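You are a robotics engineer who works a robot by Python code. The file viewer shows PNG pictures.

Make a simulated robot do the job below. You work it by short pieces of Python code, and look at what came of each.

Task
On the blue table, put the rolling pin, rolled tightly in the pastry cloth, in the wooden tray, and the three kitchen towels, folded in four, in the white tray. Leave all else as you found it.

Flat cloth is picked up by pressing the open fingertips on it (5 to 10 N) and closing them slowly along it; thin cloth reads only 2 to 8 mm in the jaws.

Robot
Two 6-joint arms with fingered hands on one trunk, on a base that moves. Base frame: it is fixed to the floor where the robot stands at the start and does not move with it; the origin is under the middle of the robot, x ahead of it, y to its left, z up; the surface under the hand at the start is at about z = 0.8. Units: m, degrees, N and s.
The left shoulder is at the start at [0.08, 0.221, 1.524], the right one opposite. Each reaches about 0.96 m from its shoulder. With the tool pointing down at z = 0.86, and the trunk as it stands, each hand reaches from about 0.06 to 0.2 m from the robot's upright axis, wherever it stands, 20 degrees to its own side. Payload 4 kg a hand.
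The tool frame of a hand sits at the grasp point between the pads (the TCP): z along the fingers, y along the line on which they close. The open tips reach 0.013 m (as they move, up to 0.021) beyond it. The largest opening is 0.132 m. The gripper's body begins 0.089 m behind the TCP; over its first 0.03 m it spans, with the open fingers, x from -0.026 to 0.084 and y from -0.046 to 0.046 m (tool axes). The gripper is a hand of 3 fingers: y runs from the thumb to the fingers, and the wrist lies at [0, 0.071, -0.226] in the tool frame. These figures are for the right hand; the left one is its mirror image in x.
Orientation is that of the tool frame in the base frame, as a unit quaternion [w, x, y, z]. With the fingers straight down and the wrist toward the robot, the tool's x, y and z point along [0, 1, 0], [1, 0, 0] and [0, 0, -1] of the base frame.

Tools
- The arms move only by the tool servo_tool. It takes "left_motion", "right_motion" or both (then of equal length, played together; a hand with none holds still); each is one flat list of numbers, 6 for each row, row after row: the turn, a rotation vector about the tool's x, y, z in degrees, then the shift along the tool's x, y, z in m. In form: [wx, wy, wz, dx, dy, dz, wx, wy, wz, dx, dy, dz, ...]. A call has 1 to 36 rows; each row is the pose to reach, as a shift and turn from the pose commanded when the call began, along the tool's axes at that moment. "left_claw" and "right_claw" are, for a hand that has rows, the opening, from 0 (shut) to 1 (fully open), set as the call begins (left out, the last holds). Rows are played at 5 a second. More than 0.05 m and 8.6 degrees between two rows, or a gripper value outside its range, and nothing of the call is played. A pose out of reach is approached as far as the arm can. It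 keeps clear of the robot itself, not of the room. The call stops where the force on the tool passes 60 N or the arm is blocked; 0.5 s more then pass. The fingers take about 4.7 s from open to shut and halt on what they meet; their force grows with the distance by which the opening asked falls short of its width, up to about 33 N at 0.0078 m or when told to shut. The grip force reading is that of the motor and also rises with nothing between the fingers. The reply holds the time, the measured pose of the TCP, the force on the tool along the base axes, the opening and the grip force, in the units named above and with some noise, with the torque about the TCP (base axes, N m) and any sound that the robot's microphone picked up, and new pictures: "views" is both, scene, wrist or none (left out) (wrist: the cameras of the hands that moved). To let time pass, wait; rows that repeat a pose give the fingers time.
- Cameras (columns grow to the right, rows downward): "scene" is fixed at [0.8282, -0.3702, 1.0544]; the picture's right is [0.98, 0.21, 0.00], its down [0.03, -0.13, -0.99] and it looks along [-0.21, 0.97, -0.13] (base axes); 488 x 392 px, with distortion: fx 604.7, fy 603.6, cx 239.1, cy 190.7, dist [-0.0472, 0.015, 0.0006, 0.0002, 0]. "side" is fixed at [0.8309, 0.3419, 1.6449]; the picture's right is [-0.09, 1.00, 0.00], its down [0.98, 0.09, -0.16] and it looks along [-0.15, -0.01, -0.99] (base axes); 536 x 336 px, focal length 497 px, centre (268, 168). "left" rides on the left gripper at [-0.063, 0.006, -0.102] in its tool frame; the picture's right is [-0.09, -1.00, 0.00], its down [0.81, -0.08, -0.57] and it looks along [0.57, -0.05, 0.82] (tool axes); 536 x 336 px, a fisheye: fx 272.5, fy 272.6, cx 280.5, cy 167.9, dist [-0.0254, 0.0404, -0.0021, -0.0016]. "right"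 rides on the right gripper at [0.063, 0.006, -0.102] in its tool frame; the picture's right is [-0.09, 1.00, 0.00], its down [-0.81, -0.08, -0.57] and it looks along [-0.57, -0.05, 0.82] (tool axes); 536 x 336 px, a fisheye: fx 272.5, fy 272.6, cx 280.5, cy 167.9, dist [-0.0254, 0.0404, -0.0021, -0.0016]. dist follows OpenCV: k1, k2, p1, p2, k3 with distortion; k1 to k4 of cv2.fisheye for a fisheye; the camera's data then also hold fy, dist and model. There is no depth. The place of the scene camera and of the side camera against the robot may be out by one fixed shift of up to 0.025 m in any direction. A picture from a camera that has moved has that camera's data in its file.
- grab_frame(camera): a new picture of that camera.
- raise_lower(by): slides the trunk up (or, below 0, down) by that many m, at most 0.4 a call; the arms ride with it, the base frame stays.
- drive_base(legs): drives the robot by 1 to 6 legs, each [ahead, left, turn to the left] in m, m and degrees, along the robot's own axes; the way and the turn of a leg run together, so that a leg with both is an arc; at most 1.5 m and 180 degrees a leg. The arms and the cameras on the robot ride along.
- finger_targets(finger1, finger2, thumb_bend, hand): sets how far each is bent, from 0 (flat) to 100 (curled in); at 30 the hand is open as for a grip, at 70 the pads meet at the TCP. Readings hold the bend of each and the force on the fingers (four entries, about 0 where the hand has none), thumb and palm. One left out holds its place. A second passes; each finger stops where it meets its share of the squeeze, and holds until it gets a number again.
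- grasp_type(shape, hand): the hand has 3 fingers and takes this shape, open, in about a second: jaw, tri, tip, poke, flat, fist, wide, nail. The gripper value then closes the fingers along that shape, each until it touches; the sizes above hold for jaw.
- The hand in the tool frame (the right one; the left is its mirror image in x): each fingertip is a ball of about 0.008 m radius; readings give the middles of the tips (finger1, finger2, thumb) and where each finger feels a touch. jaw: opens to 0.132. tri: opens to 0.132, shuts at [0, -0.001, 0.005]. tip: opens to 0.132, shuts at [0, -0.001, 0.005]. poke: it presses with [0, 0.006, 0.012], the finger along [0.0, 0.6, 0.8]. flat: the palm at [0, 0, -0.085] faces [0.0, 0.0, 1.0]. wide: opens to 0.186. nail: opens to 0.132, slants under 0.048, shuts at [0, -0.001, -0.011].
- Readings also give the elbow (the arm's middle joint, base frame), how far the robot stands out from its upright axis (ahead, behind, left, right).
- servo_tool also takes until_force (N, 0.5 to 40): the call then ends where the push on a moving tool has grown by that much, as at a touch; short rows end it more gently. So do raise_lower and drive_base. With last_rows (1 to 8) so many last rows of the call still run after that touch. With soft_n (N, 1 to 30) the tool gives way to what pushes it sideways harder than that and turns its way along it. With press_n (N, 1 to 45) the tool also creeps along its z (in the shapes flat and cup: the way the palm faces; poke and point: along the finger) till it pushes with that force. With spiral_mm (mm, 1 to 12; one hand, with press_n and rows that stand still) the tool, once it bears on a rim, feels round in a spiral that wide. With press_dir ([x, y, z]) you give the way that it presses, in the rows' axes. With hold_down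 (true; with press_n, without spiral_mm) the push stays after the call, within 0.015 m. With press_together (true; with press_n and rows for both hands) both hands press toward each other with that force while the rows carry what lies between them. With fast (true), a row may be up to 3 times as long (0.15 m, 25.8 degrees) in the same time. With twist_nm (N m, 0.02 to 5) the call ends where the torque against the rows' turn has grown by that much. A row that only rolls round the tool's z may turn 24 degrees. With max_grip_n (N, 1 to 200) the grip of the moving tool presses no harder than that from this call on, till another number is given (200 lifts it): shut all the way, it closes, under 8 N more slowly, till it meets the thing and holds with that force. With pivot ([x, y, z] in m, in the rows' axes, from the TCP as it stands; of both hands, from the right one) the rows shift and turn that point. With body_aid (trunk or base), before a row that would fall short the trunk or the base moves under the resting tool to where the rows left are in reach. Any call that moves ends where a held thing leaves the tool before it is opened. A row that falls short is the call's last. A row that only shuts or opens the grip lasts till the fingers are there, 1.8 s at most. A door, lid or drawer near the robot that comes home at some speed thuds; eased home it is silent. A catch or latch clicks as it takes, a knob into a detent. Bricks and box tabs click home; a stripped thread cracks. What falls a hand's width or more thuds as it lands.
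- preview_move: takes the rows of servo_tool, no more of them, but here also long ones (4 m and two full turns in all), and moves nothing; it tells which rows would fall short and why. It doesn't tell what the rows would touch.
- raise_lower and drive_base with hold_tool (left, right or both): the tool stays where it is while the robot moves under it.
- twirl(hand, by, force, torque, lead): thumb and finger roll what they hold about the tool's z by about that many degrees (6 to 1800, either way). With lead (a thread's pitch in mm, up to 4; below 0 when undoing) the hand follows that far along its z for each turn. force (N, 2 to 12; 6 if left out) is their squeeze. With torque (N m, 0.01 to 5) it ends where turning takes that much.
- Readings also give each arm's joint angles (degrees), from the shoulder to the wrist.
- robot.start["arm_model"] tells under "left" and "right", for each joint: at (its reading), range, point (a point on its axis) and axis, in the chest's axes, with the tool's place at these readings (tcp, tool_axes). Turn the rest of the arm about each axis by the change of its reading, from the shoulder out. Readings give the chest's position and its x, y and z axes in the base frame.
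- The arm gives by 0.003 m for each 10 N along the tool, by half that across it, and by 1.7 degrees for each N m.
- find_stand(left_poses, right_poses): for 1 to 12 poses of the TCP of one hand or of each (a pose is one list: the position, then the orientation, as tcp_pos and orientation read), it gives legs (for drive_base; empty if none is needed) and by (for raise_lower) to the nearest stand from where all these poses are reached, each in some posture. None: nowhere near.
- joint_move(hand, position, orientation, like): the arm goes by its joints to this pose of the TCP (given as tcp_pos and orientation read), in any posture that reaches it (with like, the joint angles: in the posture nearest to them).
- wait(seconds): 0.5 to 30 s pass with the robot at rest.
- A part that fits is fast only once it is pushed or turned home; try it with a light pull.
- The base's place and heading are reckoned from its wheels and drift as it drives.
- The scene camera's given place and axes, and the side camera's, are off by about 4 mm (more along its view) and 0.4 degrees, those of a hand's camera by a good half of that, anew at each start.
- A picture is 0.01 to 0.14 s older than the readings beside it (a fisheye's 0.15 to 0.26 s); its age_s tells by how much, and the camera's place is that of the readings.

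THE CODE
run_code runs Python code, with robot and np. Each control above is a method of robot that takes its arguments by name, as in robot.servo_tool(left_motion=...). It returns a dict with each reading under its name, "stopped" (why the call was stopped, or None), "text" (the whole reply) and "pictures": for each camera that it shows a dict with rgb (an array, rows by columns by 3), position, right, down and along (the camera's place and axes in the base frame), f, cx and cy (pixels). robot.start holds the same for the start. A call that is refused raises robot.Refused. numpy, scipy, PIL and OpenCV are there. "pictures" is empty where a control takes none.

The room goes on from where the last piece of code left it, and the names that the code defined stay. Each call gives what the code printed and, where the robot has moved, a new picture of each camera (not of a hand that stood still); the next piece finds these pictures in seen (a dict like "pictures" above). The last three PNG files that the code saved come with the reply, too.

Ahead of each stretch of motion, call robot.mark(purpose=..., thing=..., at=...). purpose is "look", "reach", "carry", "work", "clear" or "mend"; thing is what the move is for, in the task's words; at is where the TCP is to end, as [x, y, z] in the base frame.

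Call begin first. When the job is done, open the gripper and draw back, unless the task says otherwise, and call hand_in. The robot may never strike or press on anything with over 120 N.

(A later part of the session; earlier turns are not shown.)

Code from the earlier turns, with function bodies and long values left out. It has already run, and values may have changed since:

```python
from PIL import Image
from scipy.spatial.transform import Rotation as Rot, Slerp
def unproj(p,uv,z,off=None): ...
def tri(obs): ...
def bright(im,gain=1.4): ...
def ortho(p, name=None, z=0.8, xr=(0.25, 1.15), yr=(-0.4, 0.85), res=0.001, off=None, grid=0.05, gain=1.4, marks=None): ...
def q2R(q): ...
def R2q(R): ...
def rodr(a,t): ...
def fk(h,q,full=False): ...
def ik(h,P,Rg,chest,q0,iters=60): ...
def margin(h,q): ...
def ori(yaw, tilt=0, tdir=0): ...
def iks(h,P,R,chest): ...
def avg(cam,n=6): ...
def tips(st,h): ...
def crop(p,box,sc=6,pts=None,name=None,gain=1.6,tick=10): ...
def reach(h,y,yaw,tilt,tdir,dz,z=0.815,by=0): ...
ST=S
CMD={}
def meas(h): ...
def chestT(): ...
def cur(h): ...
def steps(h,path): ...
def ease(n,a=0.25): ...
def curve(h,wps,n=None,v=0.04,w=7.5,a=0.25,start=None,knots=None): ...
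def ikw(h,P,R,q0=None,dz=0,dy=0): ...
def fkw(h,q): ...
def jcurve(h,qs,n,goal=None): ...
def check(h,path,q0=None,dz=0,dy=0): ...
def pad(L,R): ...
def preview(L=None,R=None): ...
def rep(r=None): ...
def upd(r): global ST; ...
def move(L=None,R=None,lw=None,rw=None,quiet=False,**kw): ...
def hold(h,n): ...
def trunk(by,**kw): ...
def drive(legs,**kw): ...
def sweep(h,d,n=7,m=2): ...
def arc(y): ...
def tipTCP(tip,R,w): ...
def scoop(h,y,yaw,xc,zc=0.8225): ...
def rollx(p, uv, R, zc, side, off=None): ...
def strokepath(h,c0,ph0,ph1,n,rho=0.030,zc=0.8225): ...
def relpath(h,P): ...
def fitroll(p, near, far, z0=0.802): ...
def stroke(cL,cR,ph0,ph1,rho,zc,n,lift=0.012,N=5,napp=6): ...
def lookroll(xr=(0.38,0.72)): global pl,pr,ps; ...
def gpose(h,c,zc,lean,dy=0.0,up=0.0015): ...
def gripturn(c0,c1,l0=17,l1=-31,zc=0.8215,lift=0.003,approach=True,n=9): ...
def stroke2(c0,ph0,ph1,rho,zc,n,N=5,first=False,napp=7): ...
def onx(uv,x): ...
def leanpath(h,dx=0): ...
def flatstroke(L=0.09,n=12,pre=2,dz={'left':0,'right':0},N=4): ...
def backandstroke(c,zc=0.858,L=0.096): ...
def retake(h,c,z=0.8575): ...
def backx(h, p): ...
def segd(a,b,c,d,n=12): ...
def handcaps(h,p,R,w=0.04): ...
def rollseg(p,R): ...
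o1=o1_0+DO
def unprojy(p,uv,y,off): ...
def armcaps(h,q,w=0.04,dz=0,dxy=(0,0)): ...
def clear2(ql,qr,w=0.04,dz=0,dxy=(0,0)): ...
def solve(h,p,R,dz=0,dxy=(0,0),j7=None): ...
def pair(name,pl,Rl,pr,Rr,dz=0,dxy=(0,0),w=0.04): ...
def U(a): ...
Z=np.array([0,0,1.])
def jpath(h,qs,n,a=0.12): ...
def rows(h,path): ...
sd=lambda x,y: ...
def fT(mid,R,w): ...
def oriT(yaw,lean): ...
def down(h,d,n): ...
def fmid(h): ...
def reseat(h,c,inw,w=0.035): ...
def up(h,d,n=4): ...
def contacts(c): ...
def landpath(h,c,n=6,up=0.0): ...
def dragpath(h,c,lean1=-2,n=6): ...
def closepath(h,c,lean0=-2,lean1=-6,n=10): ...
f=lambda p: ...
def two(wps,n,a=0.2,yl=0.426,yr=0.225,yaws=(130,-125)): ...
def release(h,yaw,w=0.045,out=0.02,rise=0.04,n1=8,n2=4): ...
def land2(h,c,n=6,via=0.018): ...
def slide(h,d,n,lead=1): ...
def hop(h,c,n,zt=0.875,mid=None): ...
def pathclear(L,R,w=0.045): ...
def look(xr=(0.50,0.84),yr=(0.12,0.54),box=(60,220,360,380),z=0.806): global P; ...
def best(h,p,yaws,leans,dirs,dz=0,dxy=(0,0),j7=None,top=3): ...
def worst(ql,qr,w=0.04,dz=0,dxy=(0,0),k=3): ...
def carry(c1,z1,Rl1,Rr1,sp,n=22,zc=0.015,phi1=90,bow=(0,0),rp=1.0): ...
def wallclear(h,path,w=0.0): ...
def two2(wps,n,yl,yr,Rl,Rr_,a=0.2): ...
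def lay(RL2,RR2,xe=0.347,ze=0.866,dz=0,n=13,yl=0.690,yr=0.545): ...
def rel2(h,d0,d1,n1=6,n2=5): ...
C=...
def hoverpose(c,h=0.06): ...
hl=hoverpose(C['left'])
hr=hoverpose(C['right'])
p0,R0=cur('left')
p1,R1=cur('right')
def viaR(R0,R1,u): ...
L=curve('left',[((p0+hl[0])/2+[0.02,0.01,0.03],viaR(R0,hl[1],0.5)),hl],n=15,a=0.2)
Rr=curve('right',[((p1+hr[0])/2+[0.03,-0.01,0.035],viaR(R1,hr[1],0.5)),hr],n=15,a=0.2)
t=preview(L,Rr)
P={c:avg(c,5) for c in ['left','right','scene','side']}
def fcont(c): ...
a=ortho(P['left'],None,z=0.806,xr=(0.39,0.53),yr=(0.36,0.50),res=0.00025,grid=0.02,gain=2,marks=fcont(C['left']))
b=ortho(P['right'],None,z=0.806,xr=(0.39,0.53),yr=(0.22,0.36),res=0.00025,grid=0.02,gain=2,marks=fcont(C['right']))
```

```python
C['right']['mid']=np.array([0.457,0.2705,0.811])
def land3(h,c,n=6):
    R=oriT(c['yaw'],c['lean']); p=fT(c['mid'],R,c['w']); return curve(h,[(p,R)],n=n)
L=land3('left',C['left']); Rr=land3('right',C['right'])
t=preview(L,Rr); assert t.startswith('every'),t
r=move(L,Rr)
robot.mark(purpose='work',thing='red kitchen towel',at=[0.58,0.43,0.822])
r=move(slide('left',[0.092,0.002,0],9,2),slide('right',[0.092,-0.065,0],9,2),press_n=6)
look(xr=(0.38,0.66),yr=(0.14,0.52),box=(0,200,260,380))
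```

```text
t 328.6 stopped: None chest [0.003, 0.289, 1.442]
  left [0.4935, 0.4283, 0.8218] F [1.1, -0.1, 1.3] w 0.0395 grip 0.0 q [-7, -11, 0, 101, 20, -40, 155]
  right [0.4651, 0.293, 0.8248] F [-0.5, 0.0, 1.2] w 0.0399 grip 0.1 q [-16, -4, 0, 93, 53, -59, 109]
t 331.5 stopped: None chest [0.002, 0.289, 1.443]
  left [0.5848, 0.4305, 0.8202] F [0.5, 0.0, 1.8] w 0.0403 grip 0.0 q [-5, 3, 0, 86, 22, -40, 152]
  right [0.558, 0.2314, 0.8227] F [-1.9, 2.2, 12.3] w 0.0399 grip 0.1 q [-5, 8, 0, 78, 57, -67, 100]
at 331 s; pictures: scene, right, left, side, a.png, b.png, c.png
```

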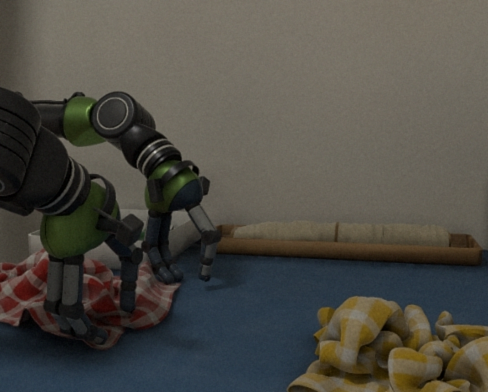

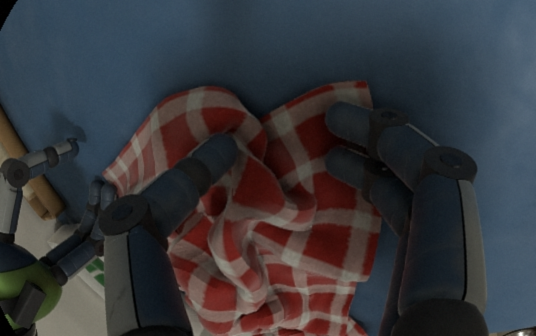

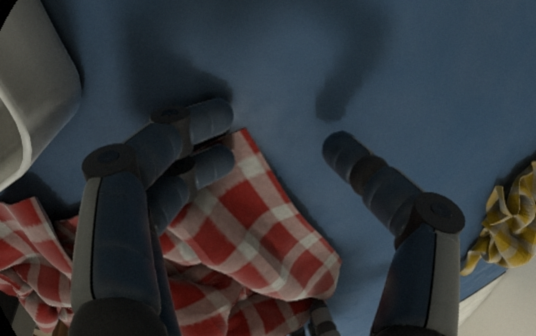

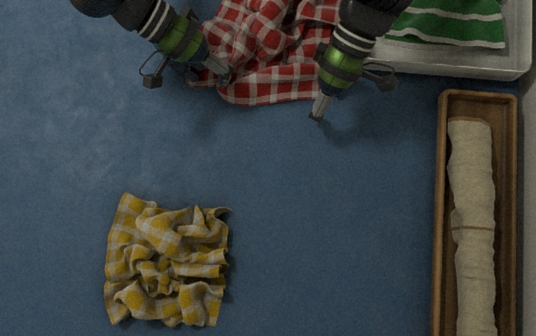

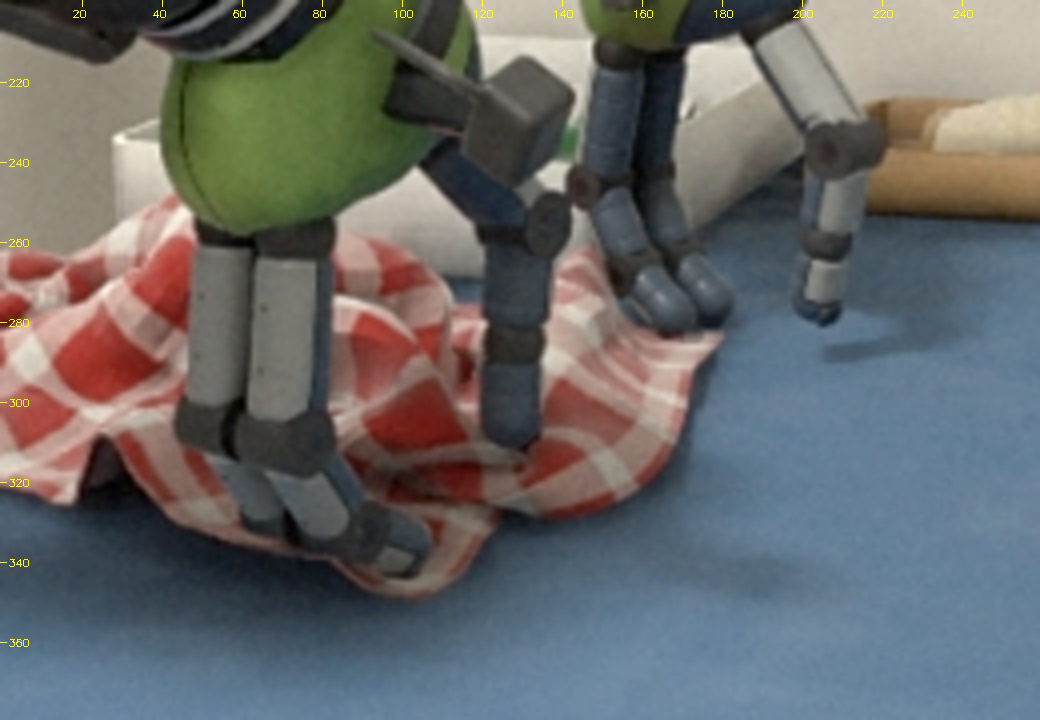

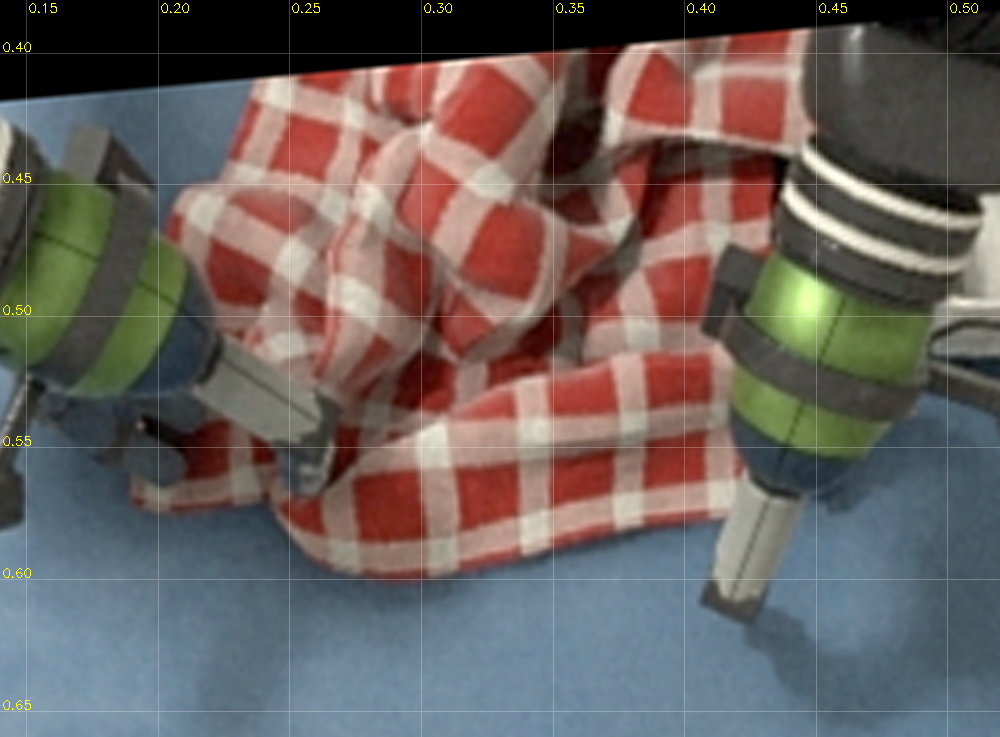

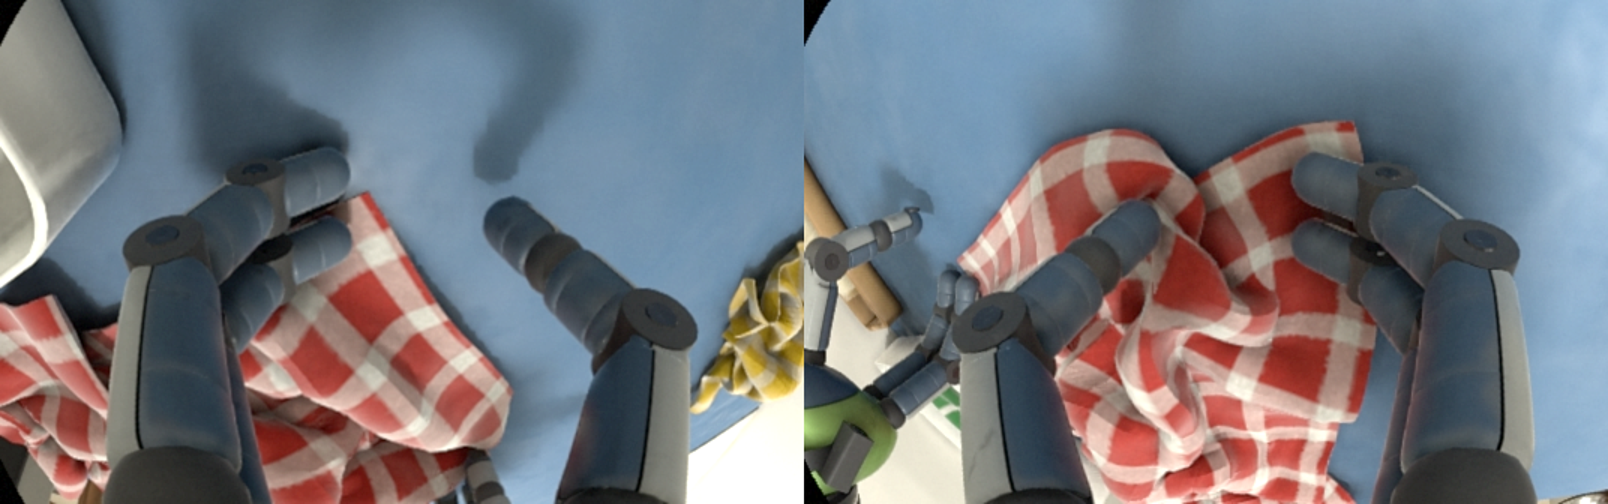

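```python
CMD.clear()
print(unproj(P['left'],(245,128),0.804).round(4),unproj(P['right'],(367,81),0.804).round(4))
C={'left':dict(mid=np.array([0.554,0.430,0.811]),yaw=98,w=0.04,lean=8),'right':dict(mid=np.array([0.552,0.195,0.811]),yaw=-92,w=0.04,lean=14)}
hl=hoverpose(C['left'],0.045); hr=hoverpose(C['right'],0.04)
p0,R0=cur('left'); p1,R1=cur('right')
L=curve('left',[(p0+[0,-0.003,0.03],viaR(R0,hl[1],0.12)),hl],n=10,a=0.2)
Rr=curve('right',[(p1+[0,-0.003,0.025],viaR(R1,hr[1],0.2)),hr],n=8,a=0.2)
print(check('left',L),check('right',Rr),steps('left',L)); t=preview(L,Rr); assert t.startswith('every'),t
robot.mark(purpose='reach',thing='red kitchen towel',at=hl[0].round(3).tolist())
r=move(L,Rr)
def look2(xl,yl,xr_,yr_,s=0.15):
    global P
    P={c:avg(c,5) for c in ['left','right','scene','side']}; n=int(s/0.00025)
    f=lambda c,x,y,h,off=None:ortho(P[c],None,z=0.805,xr=(x,x+s),yr=(y,y+s),res=0.00025,grid=0.02,gain=2,off=off,marks=fcont(C[h]))[:n-1,:n-1]
    Image.fromarray(np.hstack([f('right',xr_,yr_,'right'),f('left',xl,yl,'left')])).save('a.png')
    Image.fromarray(np.hstack([f('side',xr_,yr_,'right',o1),f('side',xl,yl,'left',o1)])).save('b.png')
    Image.fromarray(np.hstack([bright(P['left']['rgb'],2),bright(P['right']['rgb'],2)])).resize((1608,504)).save('c.png')
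look2(0.47,0.33,0.47,0.16)
```

```text
[[0.5736 0.4407 0.804 ]] [[0.5734 0.188  0.804 ]]
err 0.0000 margin 24 q [-1, 13, 0, 82, 47, -87, 99] err 0.0000 margin 28 q [-4, 14, 0, 78, 54, -87, 95] (np.float64(0.01683913410017319), np.float64(6.9347679859598825))
t 334.0 stopped: None chest [0.004, 0.289, 1.442]
  left [0.5586, 0.4028, 0.8647] F [0.6, 1.2, 1.2] w 0.0395 grip 0.1 q [-1, 12, 0, 83, 48, -87, 99]
  right [0.5526, 0.2197, 0.8581] F [0.3, 0.0, 1.0] w 0.0397 grip 0.1 q [-3, 13, 0, 79, 54, -87, 95]
at 334 s; pictures: scene, right, left, side, a.png, b.png, c.png
```

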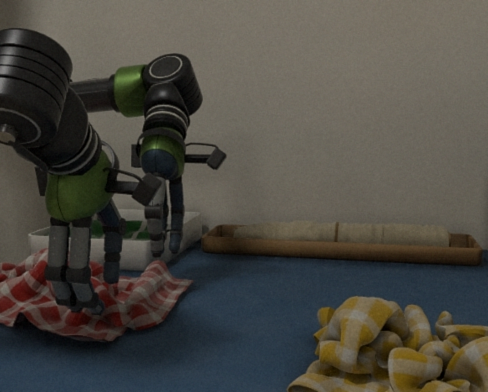

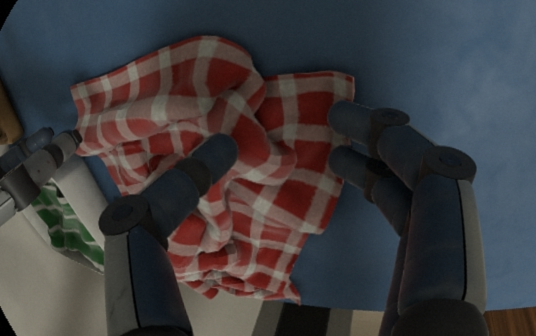

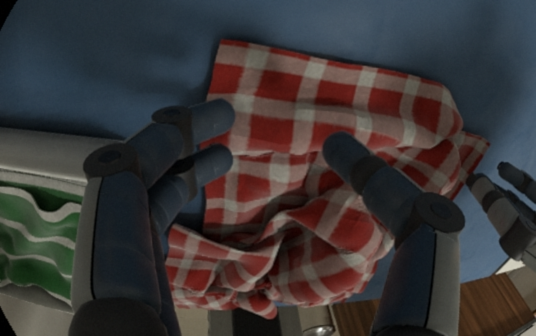

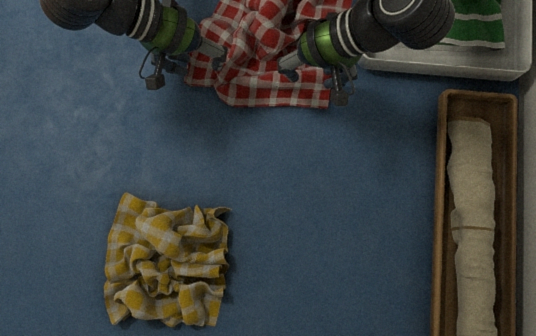

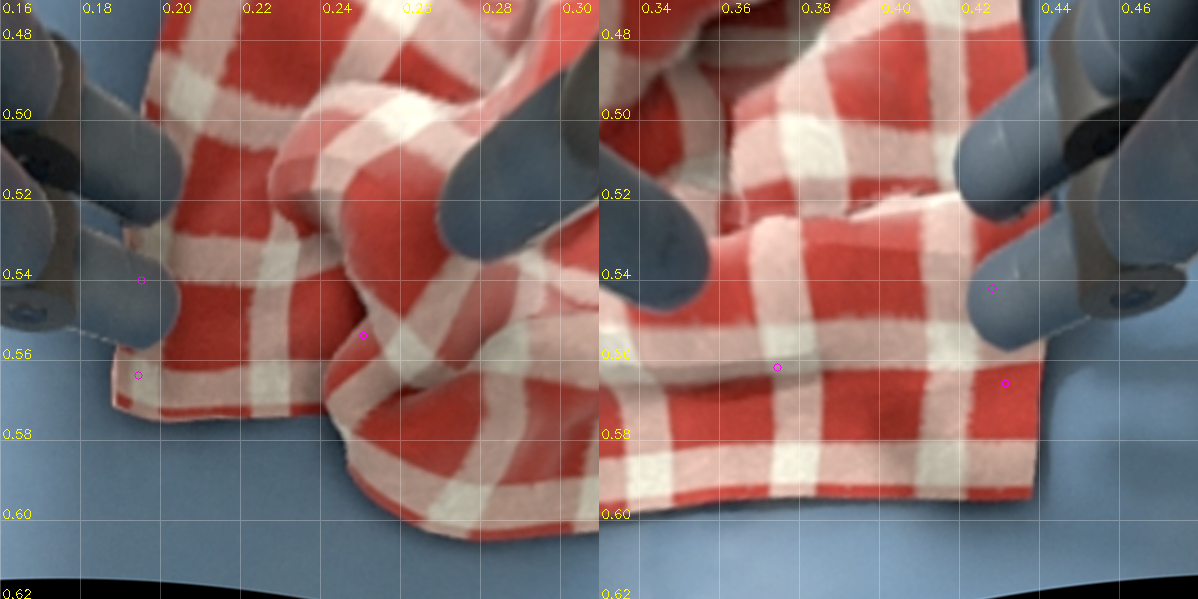

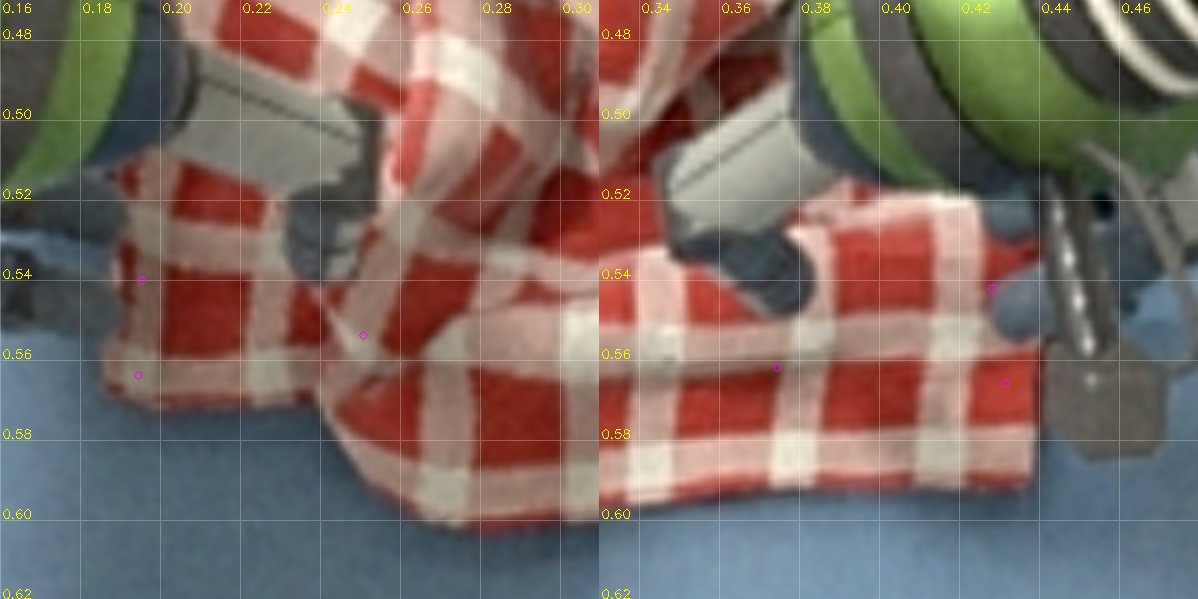

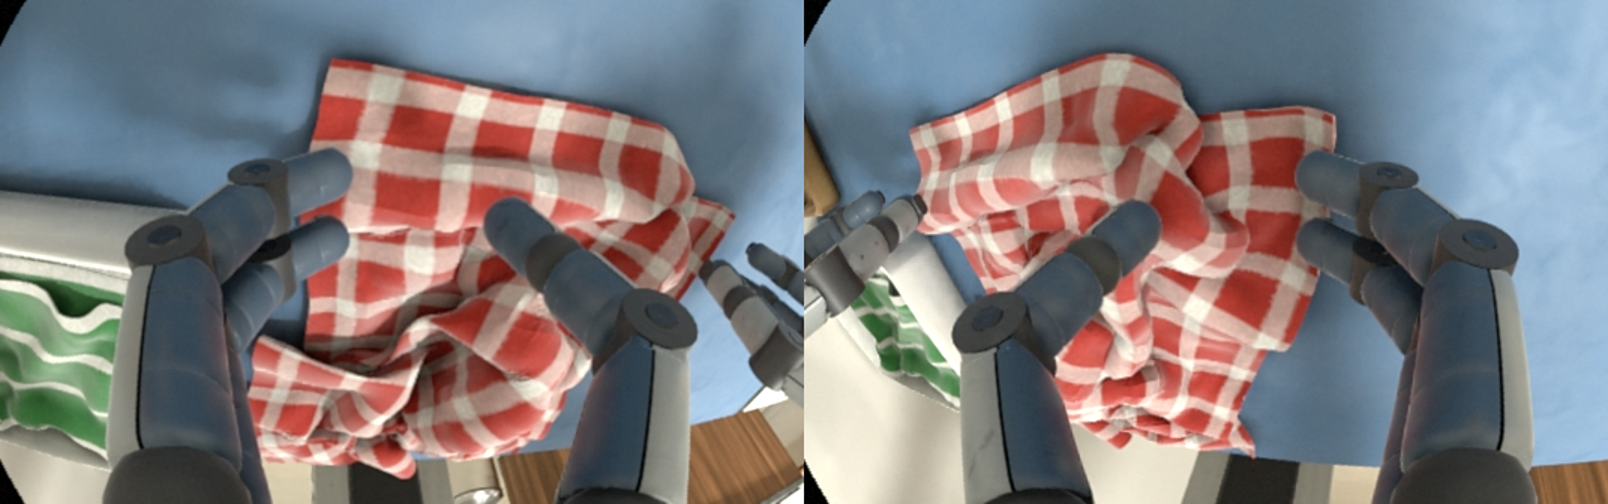

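```python
C={'left':dict(mid=np.array([0.573,0.431,0.8105]),yaw=92,w=0.04,lean=6,d=np.array([0.0,0.002,0])),'right':dict(mid=np.array([0.552,0.1965,0.8105]),yaw=-90,w=0.04,lean=14,d=np.array([0.012,-0.03,0]))}
L=land3('left',C['left'],5); Rr=land3('right',C['right'],5)
r=move(L,Rr)
def dragpath(h,c,lean1=-1.2,n=7,lead=1):
    m0=c['mid'].copy(); m0[2]=fmid(h)[2]-0.001; u=np.r_[np.zeros(lead),ease(n-lead,0.25)]; out=[]
    for i in range(n):
        s=np.clip((i+1-2)/(n-2),0,1); s=s*s*(3-2*s)
        R=oriT(c['yaw'],c['lean']+(lean1-c['lean'])*s); out.append((fT(m0+c['d']*u[i],R,c['w']),R))
    return out
robot.mark(purpose='work',thing='red kitchen towel',at=[0.573,0.405,0.816])
r=move(dragpath('left',C['left']),dragpath('right',C['right']),press_n=6)
print(np.round(tips(ST,'left'),4),np.round(tips(ST,'right'),4))
P={c:avg(c,3) for c in ['left','right']}
f=lambda p:np.array(crop(p,(150,0,420,230),3,gain=2.2,tick=20))
Image.fromarray(np.hstack([f(P['left']),f(P['right'])])).save('a.png')
```

```text
t 335.5 stopped: None chest [0.003, 0.289, 1.443]
  left [0.5744, 0.4033, 0.8186] F [-0.2, 2.0, 3.2] w 0.0395 grip 0.0 q [-2, 18, 0, 68, 46, -85, 89]
  right [0.5528, 0.2201, 0.8203] F [-0.6, -1.0, 8.8] w 0.0401 grip 0.1 q [-4, 15, 0, 70, 54, -84, 88]
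t 337.6 stopped: None chest [0.004, 0.289, 1.442]
  left [0.5754, 0.4037, 0.8156] F [0.6, -2.7, 4.4] w 0.0416 grip 0.0 q [-5, 18, 0, 70, 39, -84, 93]
  right [0.5639, 0.1942, 0.816] F [0.5, 3.7, 1.3] w 0.0352 grip 11.0 q [-7, 17, 0, 71, 39, -84, 94]
[[0.5867 0.4336 0.8103]
 [0.5631 0.4325 0.8098]
 [0.5763 0.3736 0.8109]] [[0.575  0.1724 0.8118]
 [0.5519 0.1728 0.8125]
 [0.564  0.2182 0.8128]]
at 338 s; pictures: scene, right, left, side, a.png
```

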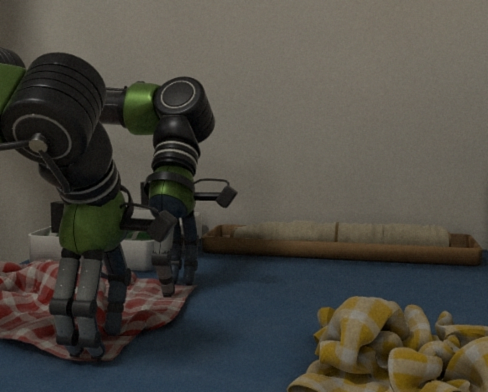

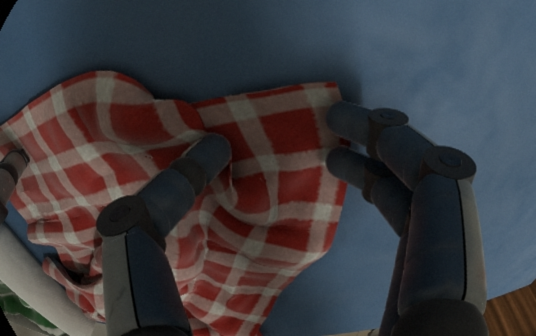

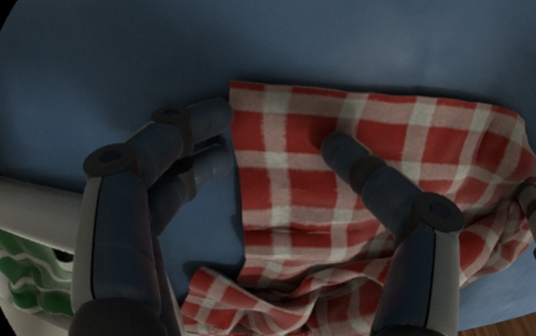

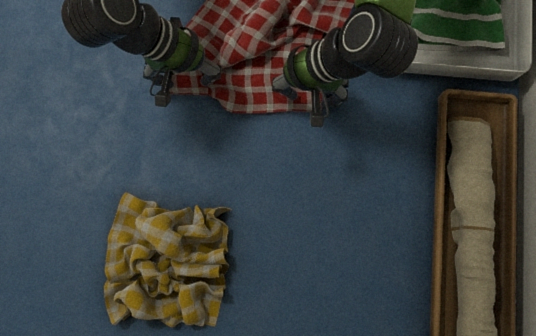

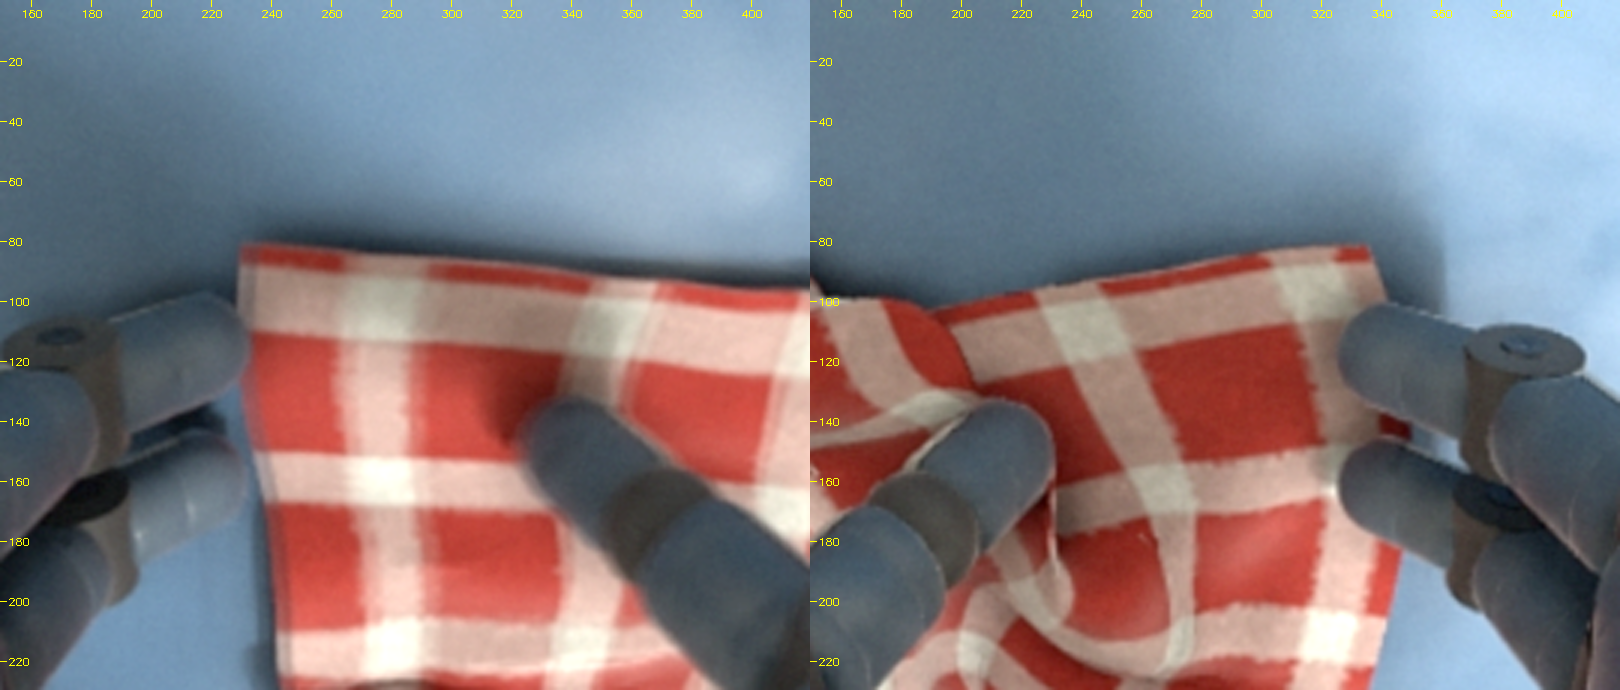

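```python
cl=unproj(P['left'],[(230,81),(242,215)],0.804); cr=unproj(P['right'],[(336,82),(349,145),(343,205)],0.804); print(cl.round(4),cr.round(4))
CMD.clear()
C={'left':dict(mid=np.array([cl[0,0]-0.021,cl[0,1]-0.009,0.8105]),yaw=90,w=0.04,lean=6,d=np.array([0.0,0.0,0])),'right':dict(mid=np.array([cr[0,0]-0.021,cr[0,1]+0.009,0.8105]),yaw=-88,w=0.04,lean=25)}
L=hop('left',C['left'],6,zt=0.832); Rr=hop('right',C['right'],6,zt=0.85)
print(steps('left',L),steps('right',Rr),check('right',Rr))
robot.mark(purpose='mend',thing='red kitchen towel',at=L[-1][0].round(3).tolist())
r=move(L,Rr)
r=move(slide('left',[0,0,0],6,2),slide('right',[0.008,-0.035,0],6,2),press_n=6)
look(xr=(0.42,0.68),yr=(0.09,0.47),box=(0,200,260,392))
```

```text
[[0.6021 0.4298 0.804 ]
 [0.5234 0.4209 0.804 ]] [[0.5918 0.1646 0.804 ]
 [0.5587 0.158  0.804 ]
 [0.5182 0.1594 0.804 ]]
(np.float64(0.00866124164978203), np.float64(1.434850130685942)) (np.float64(0.01820548899595431), np.float64(5.30247221032162)) err 0.0000 margin 25 q [4, 21, 0, 58, 64, -90, 77]
t 340.2 stopped: None chest [0.004, 0.289, 1.443]
  left [0.5811, 0.394, 0.818] F [-0.9, 2.1, 5.4] w 0.0399 grip 0.0 q [-3, 20, 0, 66, 46, -85, 89]
  right [0.5701, 0.1952, 0.8257] F [-0.5, 0.7, 1.5] w 0.0391 grip 0.0 q [4, 20, 0, 59, 64, -90, 78]
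t 342.5 stopped: None chest [0.002, 0.29, 1.443]
  left [0.5809, 0.3944, 0.8178] F [0.1, 1.9, 4.5] w 0.0401 grip 0.1 q [-3, 20, 0, 65, 46, -85, 88]
  right [0.5794, 0.1657, 0.8222] F [-2.5, 4.2, 16.7] w 0.038 grip 0.1 q [7, 23, 0, 54, 63, -92, 74]
at 342 s; pictures: scene, right, left, side, a.png, b.png, c.png
```

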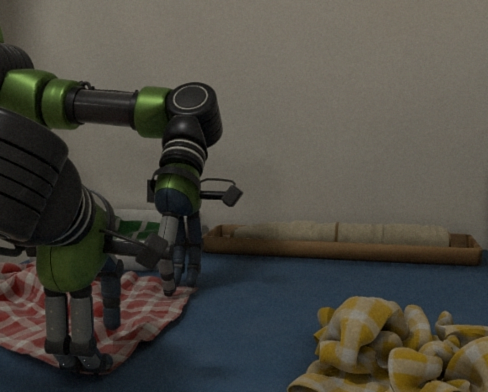

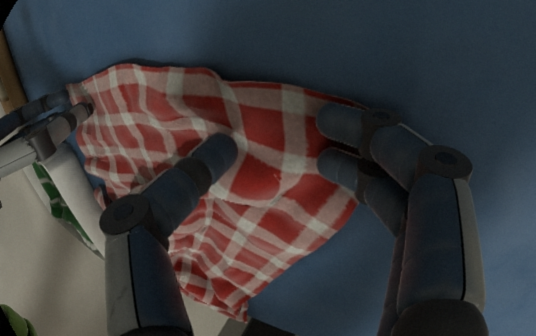

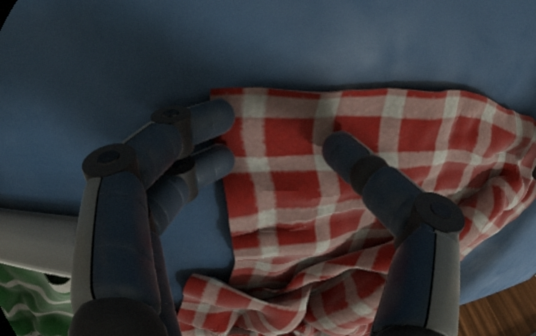

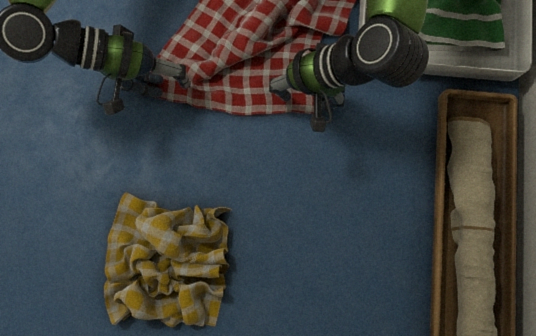

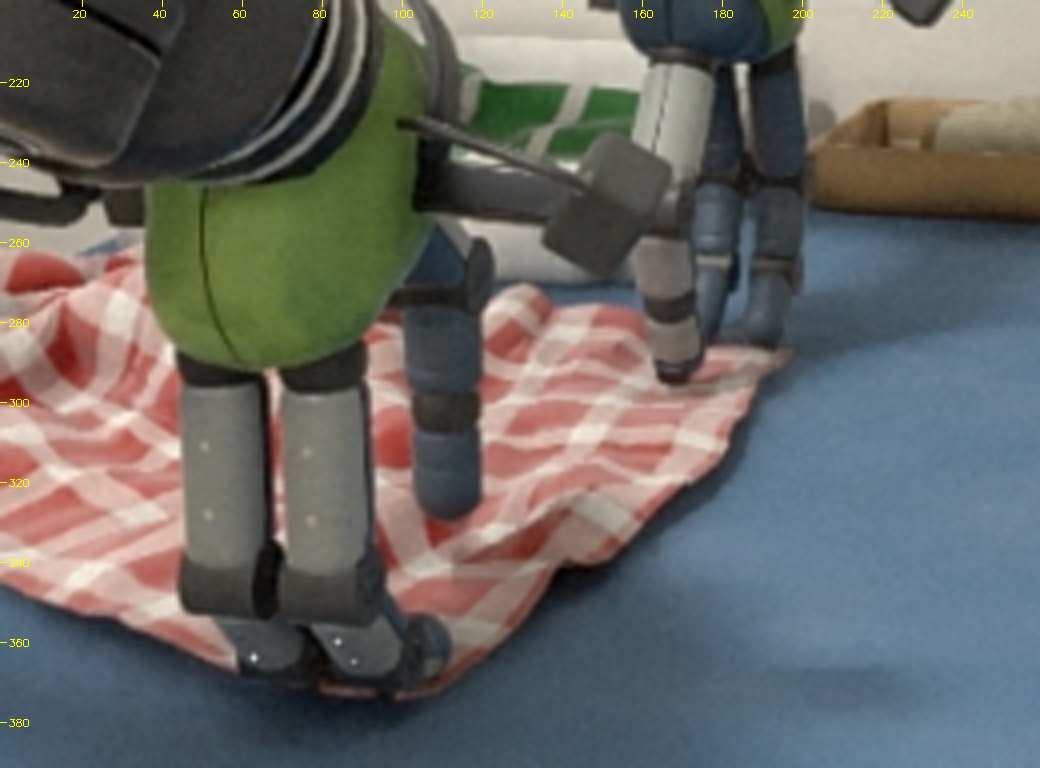

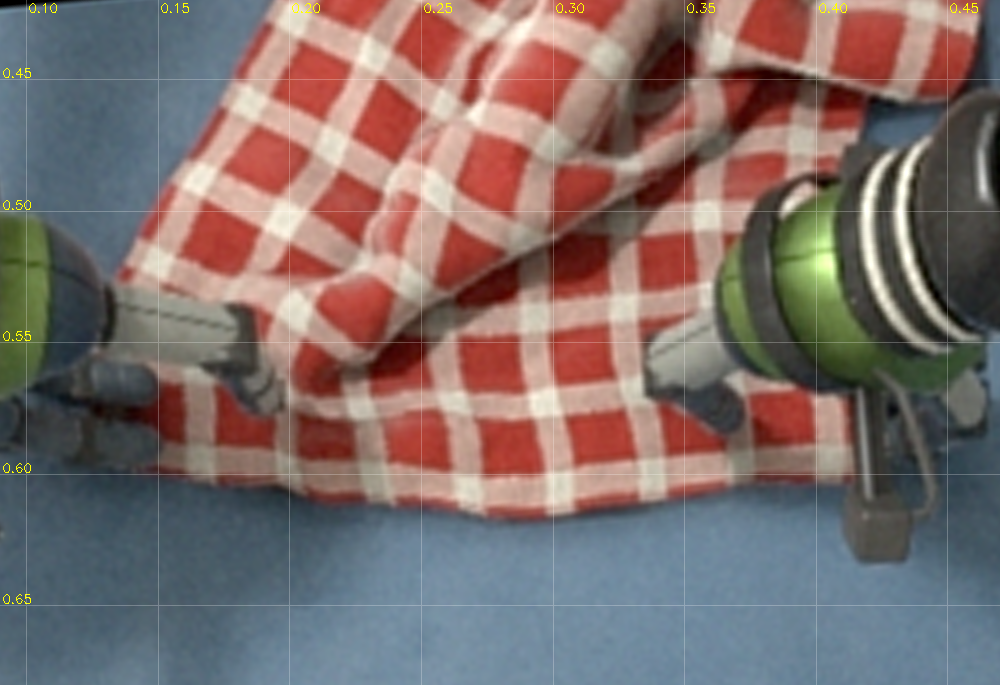

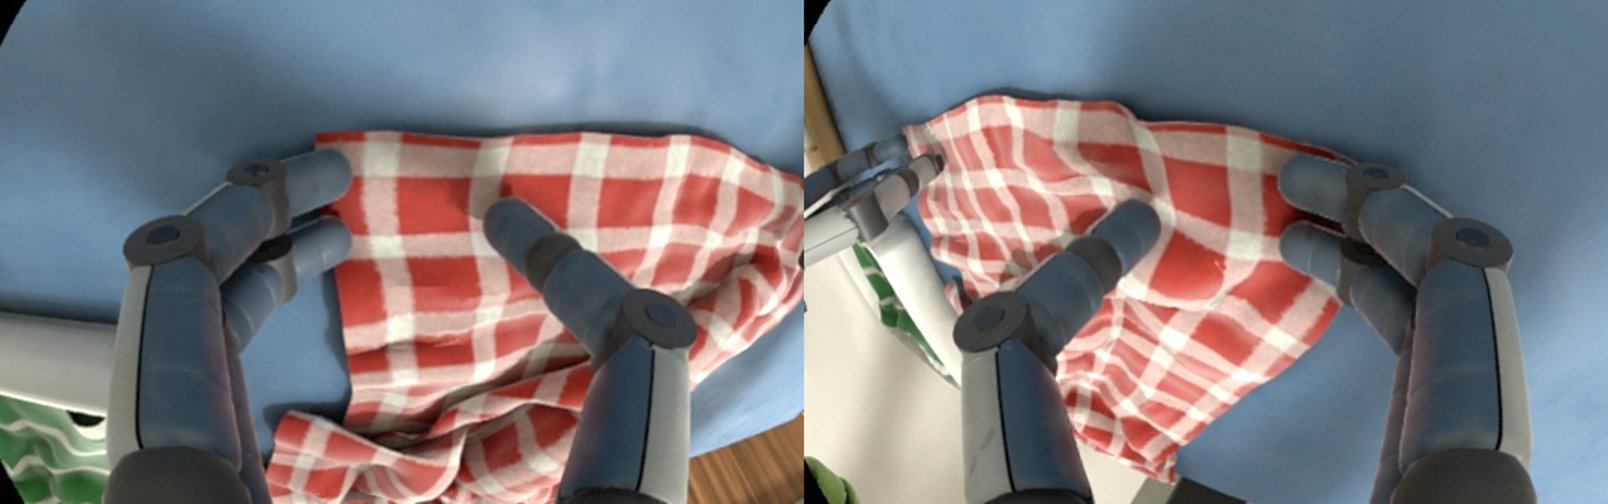

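```python
print(ST['right_fingertips'],ST['left_fingertips'])
def unlean(h,c,lean0,lean1=-1.2,n=6,d=(0,0,0)):
    m0=fmid(h); m0[2]=0.8098; t=np.array(ST[h+'_fingertips']); off=(t[0]+t[1])/2; out=[]
    for u in ease(n,0.25):
        R=oriT(c['yaw'],lean0+(lean1-lean0)*u); out.append((m0+np.array(d)*u-R@off,R))
    return out
CMD.clear()
robot.mark(purpose='work',thing='red kitchen towel',at=[0.581,0.393,0.816])
r=move(unlean('left',C['left'],6),unlean('right',C['right'],25),press_n=8)
print(np.round(tips(ST,'left'),4),np.round(tips(ST,'right'),4))
P0={c:avg(c,2) for c in ['left','right']}
f=lambda p:np.array(crop(p,(150,0,420,230),3,gain=2.2,tick=20))
Image.fromarray(np.hstack([f(P0['left']),f(P0['right'])])).save('a.png')
```

```text
[[0.0124, 0.0236, 0.0031], [-0.0125, 0.0245, 0.0036], [-0.0001, -0.0298, 0.0049]] [[-0.0118, 0.0275, 0.0052], [0.0119, 0.0278, 0.0056], [0.0006, -0.0301, 0.0043]]
t 344.3 stopped: None chest [0.004, 0.288, 1.442]
  left [0.5814, 0.3925, 0.815] F [0.1, 0.4, 7.0] w 0.0395 grip 0.1 q [-6, 20, 0, 67, 39, -83, 92]
  right [0.5781, 0.1651, 0.817] F [0.8, 0.1, 0.7] w 0.0409 grip 0.1 q [-3, 19, 0, 68, 39, -87, 89]
[[0.5939 0.4216 0.8105]
 [0.5692 0.4214 0.8107]
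 [0.5809 0.3625 0.81  ]] [[0.5911 0.1338 0.8112]
 [0.5669 0.1348 0.8115]
 [0.5769 0.1948 0.8116]]
at 344 s; pictures: scene, right, left, side, a.png
```

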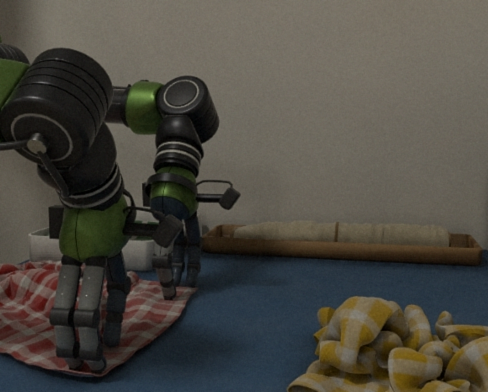

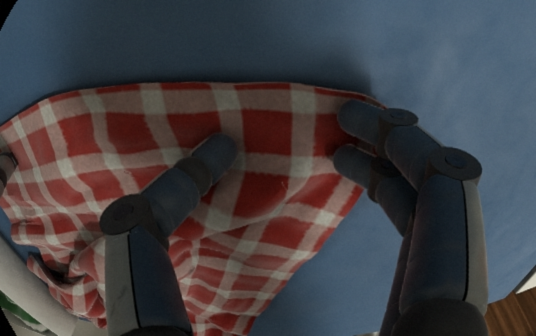

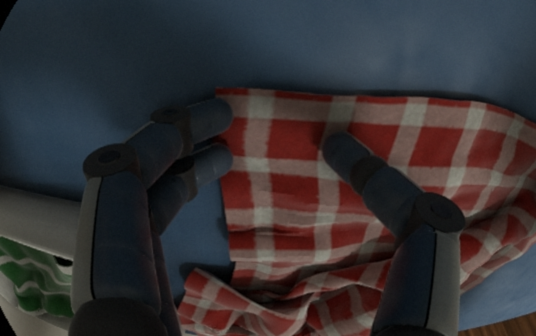

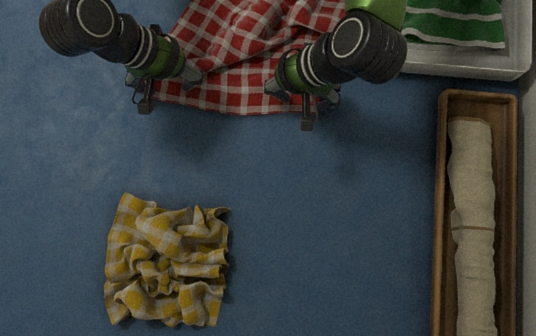

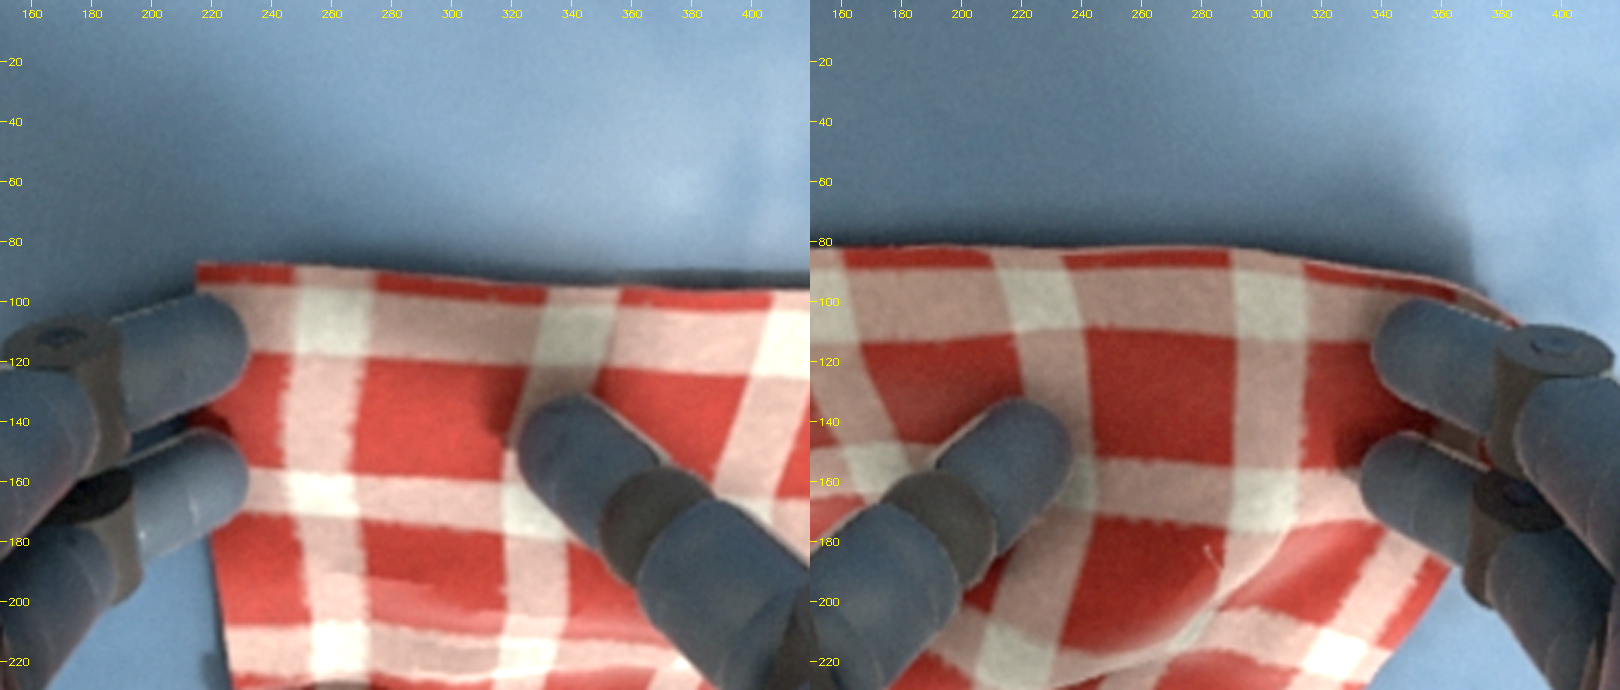

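```python
r=move(down('left',0.0,3),down('right',0.002,3),press_n=9)
def closepath2(h,c,sw=0.02,lean0=-1.2,lean1=-4.5,n=9):
    p,_=meas(h); m=c['w']/0.028/0.2
    return [(p-U(c['yaw'])*sw*min(1,(i+1)/m),oriT(c['yaw'],lean0+(lean1-lean0)*min(1,(i+1)/(m+1))**2)) for i in range(n)]
r=move(closepath2('left',C['left']),closepath2('right',C['right']),lw=0,rw=0,press_n=9)
print(r['left_fingertips'],r['right_fingertips'])
P0={c:avg(c,2) for c in ['left','right']}
CMD.clear()
pl,_=cur('left'); pr,_=cur('right')
L=curve('left',[(pl+[0.02,0.0,0.09],ori(100,6,0))],n=6); Rr=curve('right',[(pr+[0.02,0.001,0.09],ori(-100,6,0))],n=6)
r=move(L,Rr)
P={c:avg(c,3) for c in ['left','right','scene']}
Image.fromarray(np.vstack([np.hstack([f(P0['left']),f(P0['right'])]),np.hstack([f(P['left']),f(P['right'])])])).save('a.png')
crop(P['scene'],(0,180,280,365),4,name='b.png',gain=2.2,tick=20)
```

```text
t 345.6 stopped: None chest [0.002, 0.289, 1.443]
  left [0.5811, 0.3924, 0.815] F [-0.9, 0.8, 9.1] w 0.0403 grip 0.1 q [-6, 20, 0, 66, 39, -83, 92]
  right [0.5781, 0.1664, 0.8152] F [-0.9, -0.2, 10.4] w 0.0401 grip 0.0 q [-3, 19, 0, 67, 40, -86, 88]
t 348.1 stopped: None chest [0.002, 0.289, 1.443]
  left [0.5814, 0.3725, 0.8161] F [-0.9, 1.5, 12.3] w 0.0 grip 22.6 q [-10, 21, 0, 66, 35, -82, 96]
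  right [0.5781, 0.1863, 0.8146] F [0.8, -1.5, 6.7] w 0.0 grip 32.8 q [-8, 20, 0, 67, 35, -84, 93]
[[-0.0123, 0.0071, 0.007], [0.0119, 0.0047, 0.0063], [-0.0006, -0.01, 0.005]] [[0.0121, 0.0063, 0.0051], [-0.0118, 0.0051, 0.0051], [-0.0005, -0.0048, 0.0019]]
t 350.4 stopped: None chest [0.004, 0.289, 1.442]
  left [0.6, 0.3728, 0.9009] F [0.2, 0.6, 0.7] w 0.0 grip 32.8 q [-8, 17, 0, 85, 37, -83, 108]
  right [0.597, 0.1866, 0.9012] F [0.9, -0.1, 0.4] w 0.0 grip 32.6 q [-6, 16, 0, 86, 38, -85, 106]
at 351 s; pictures: scene, right, left, side, a.png, b.png
```

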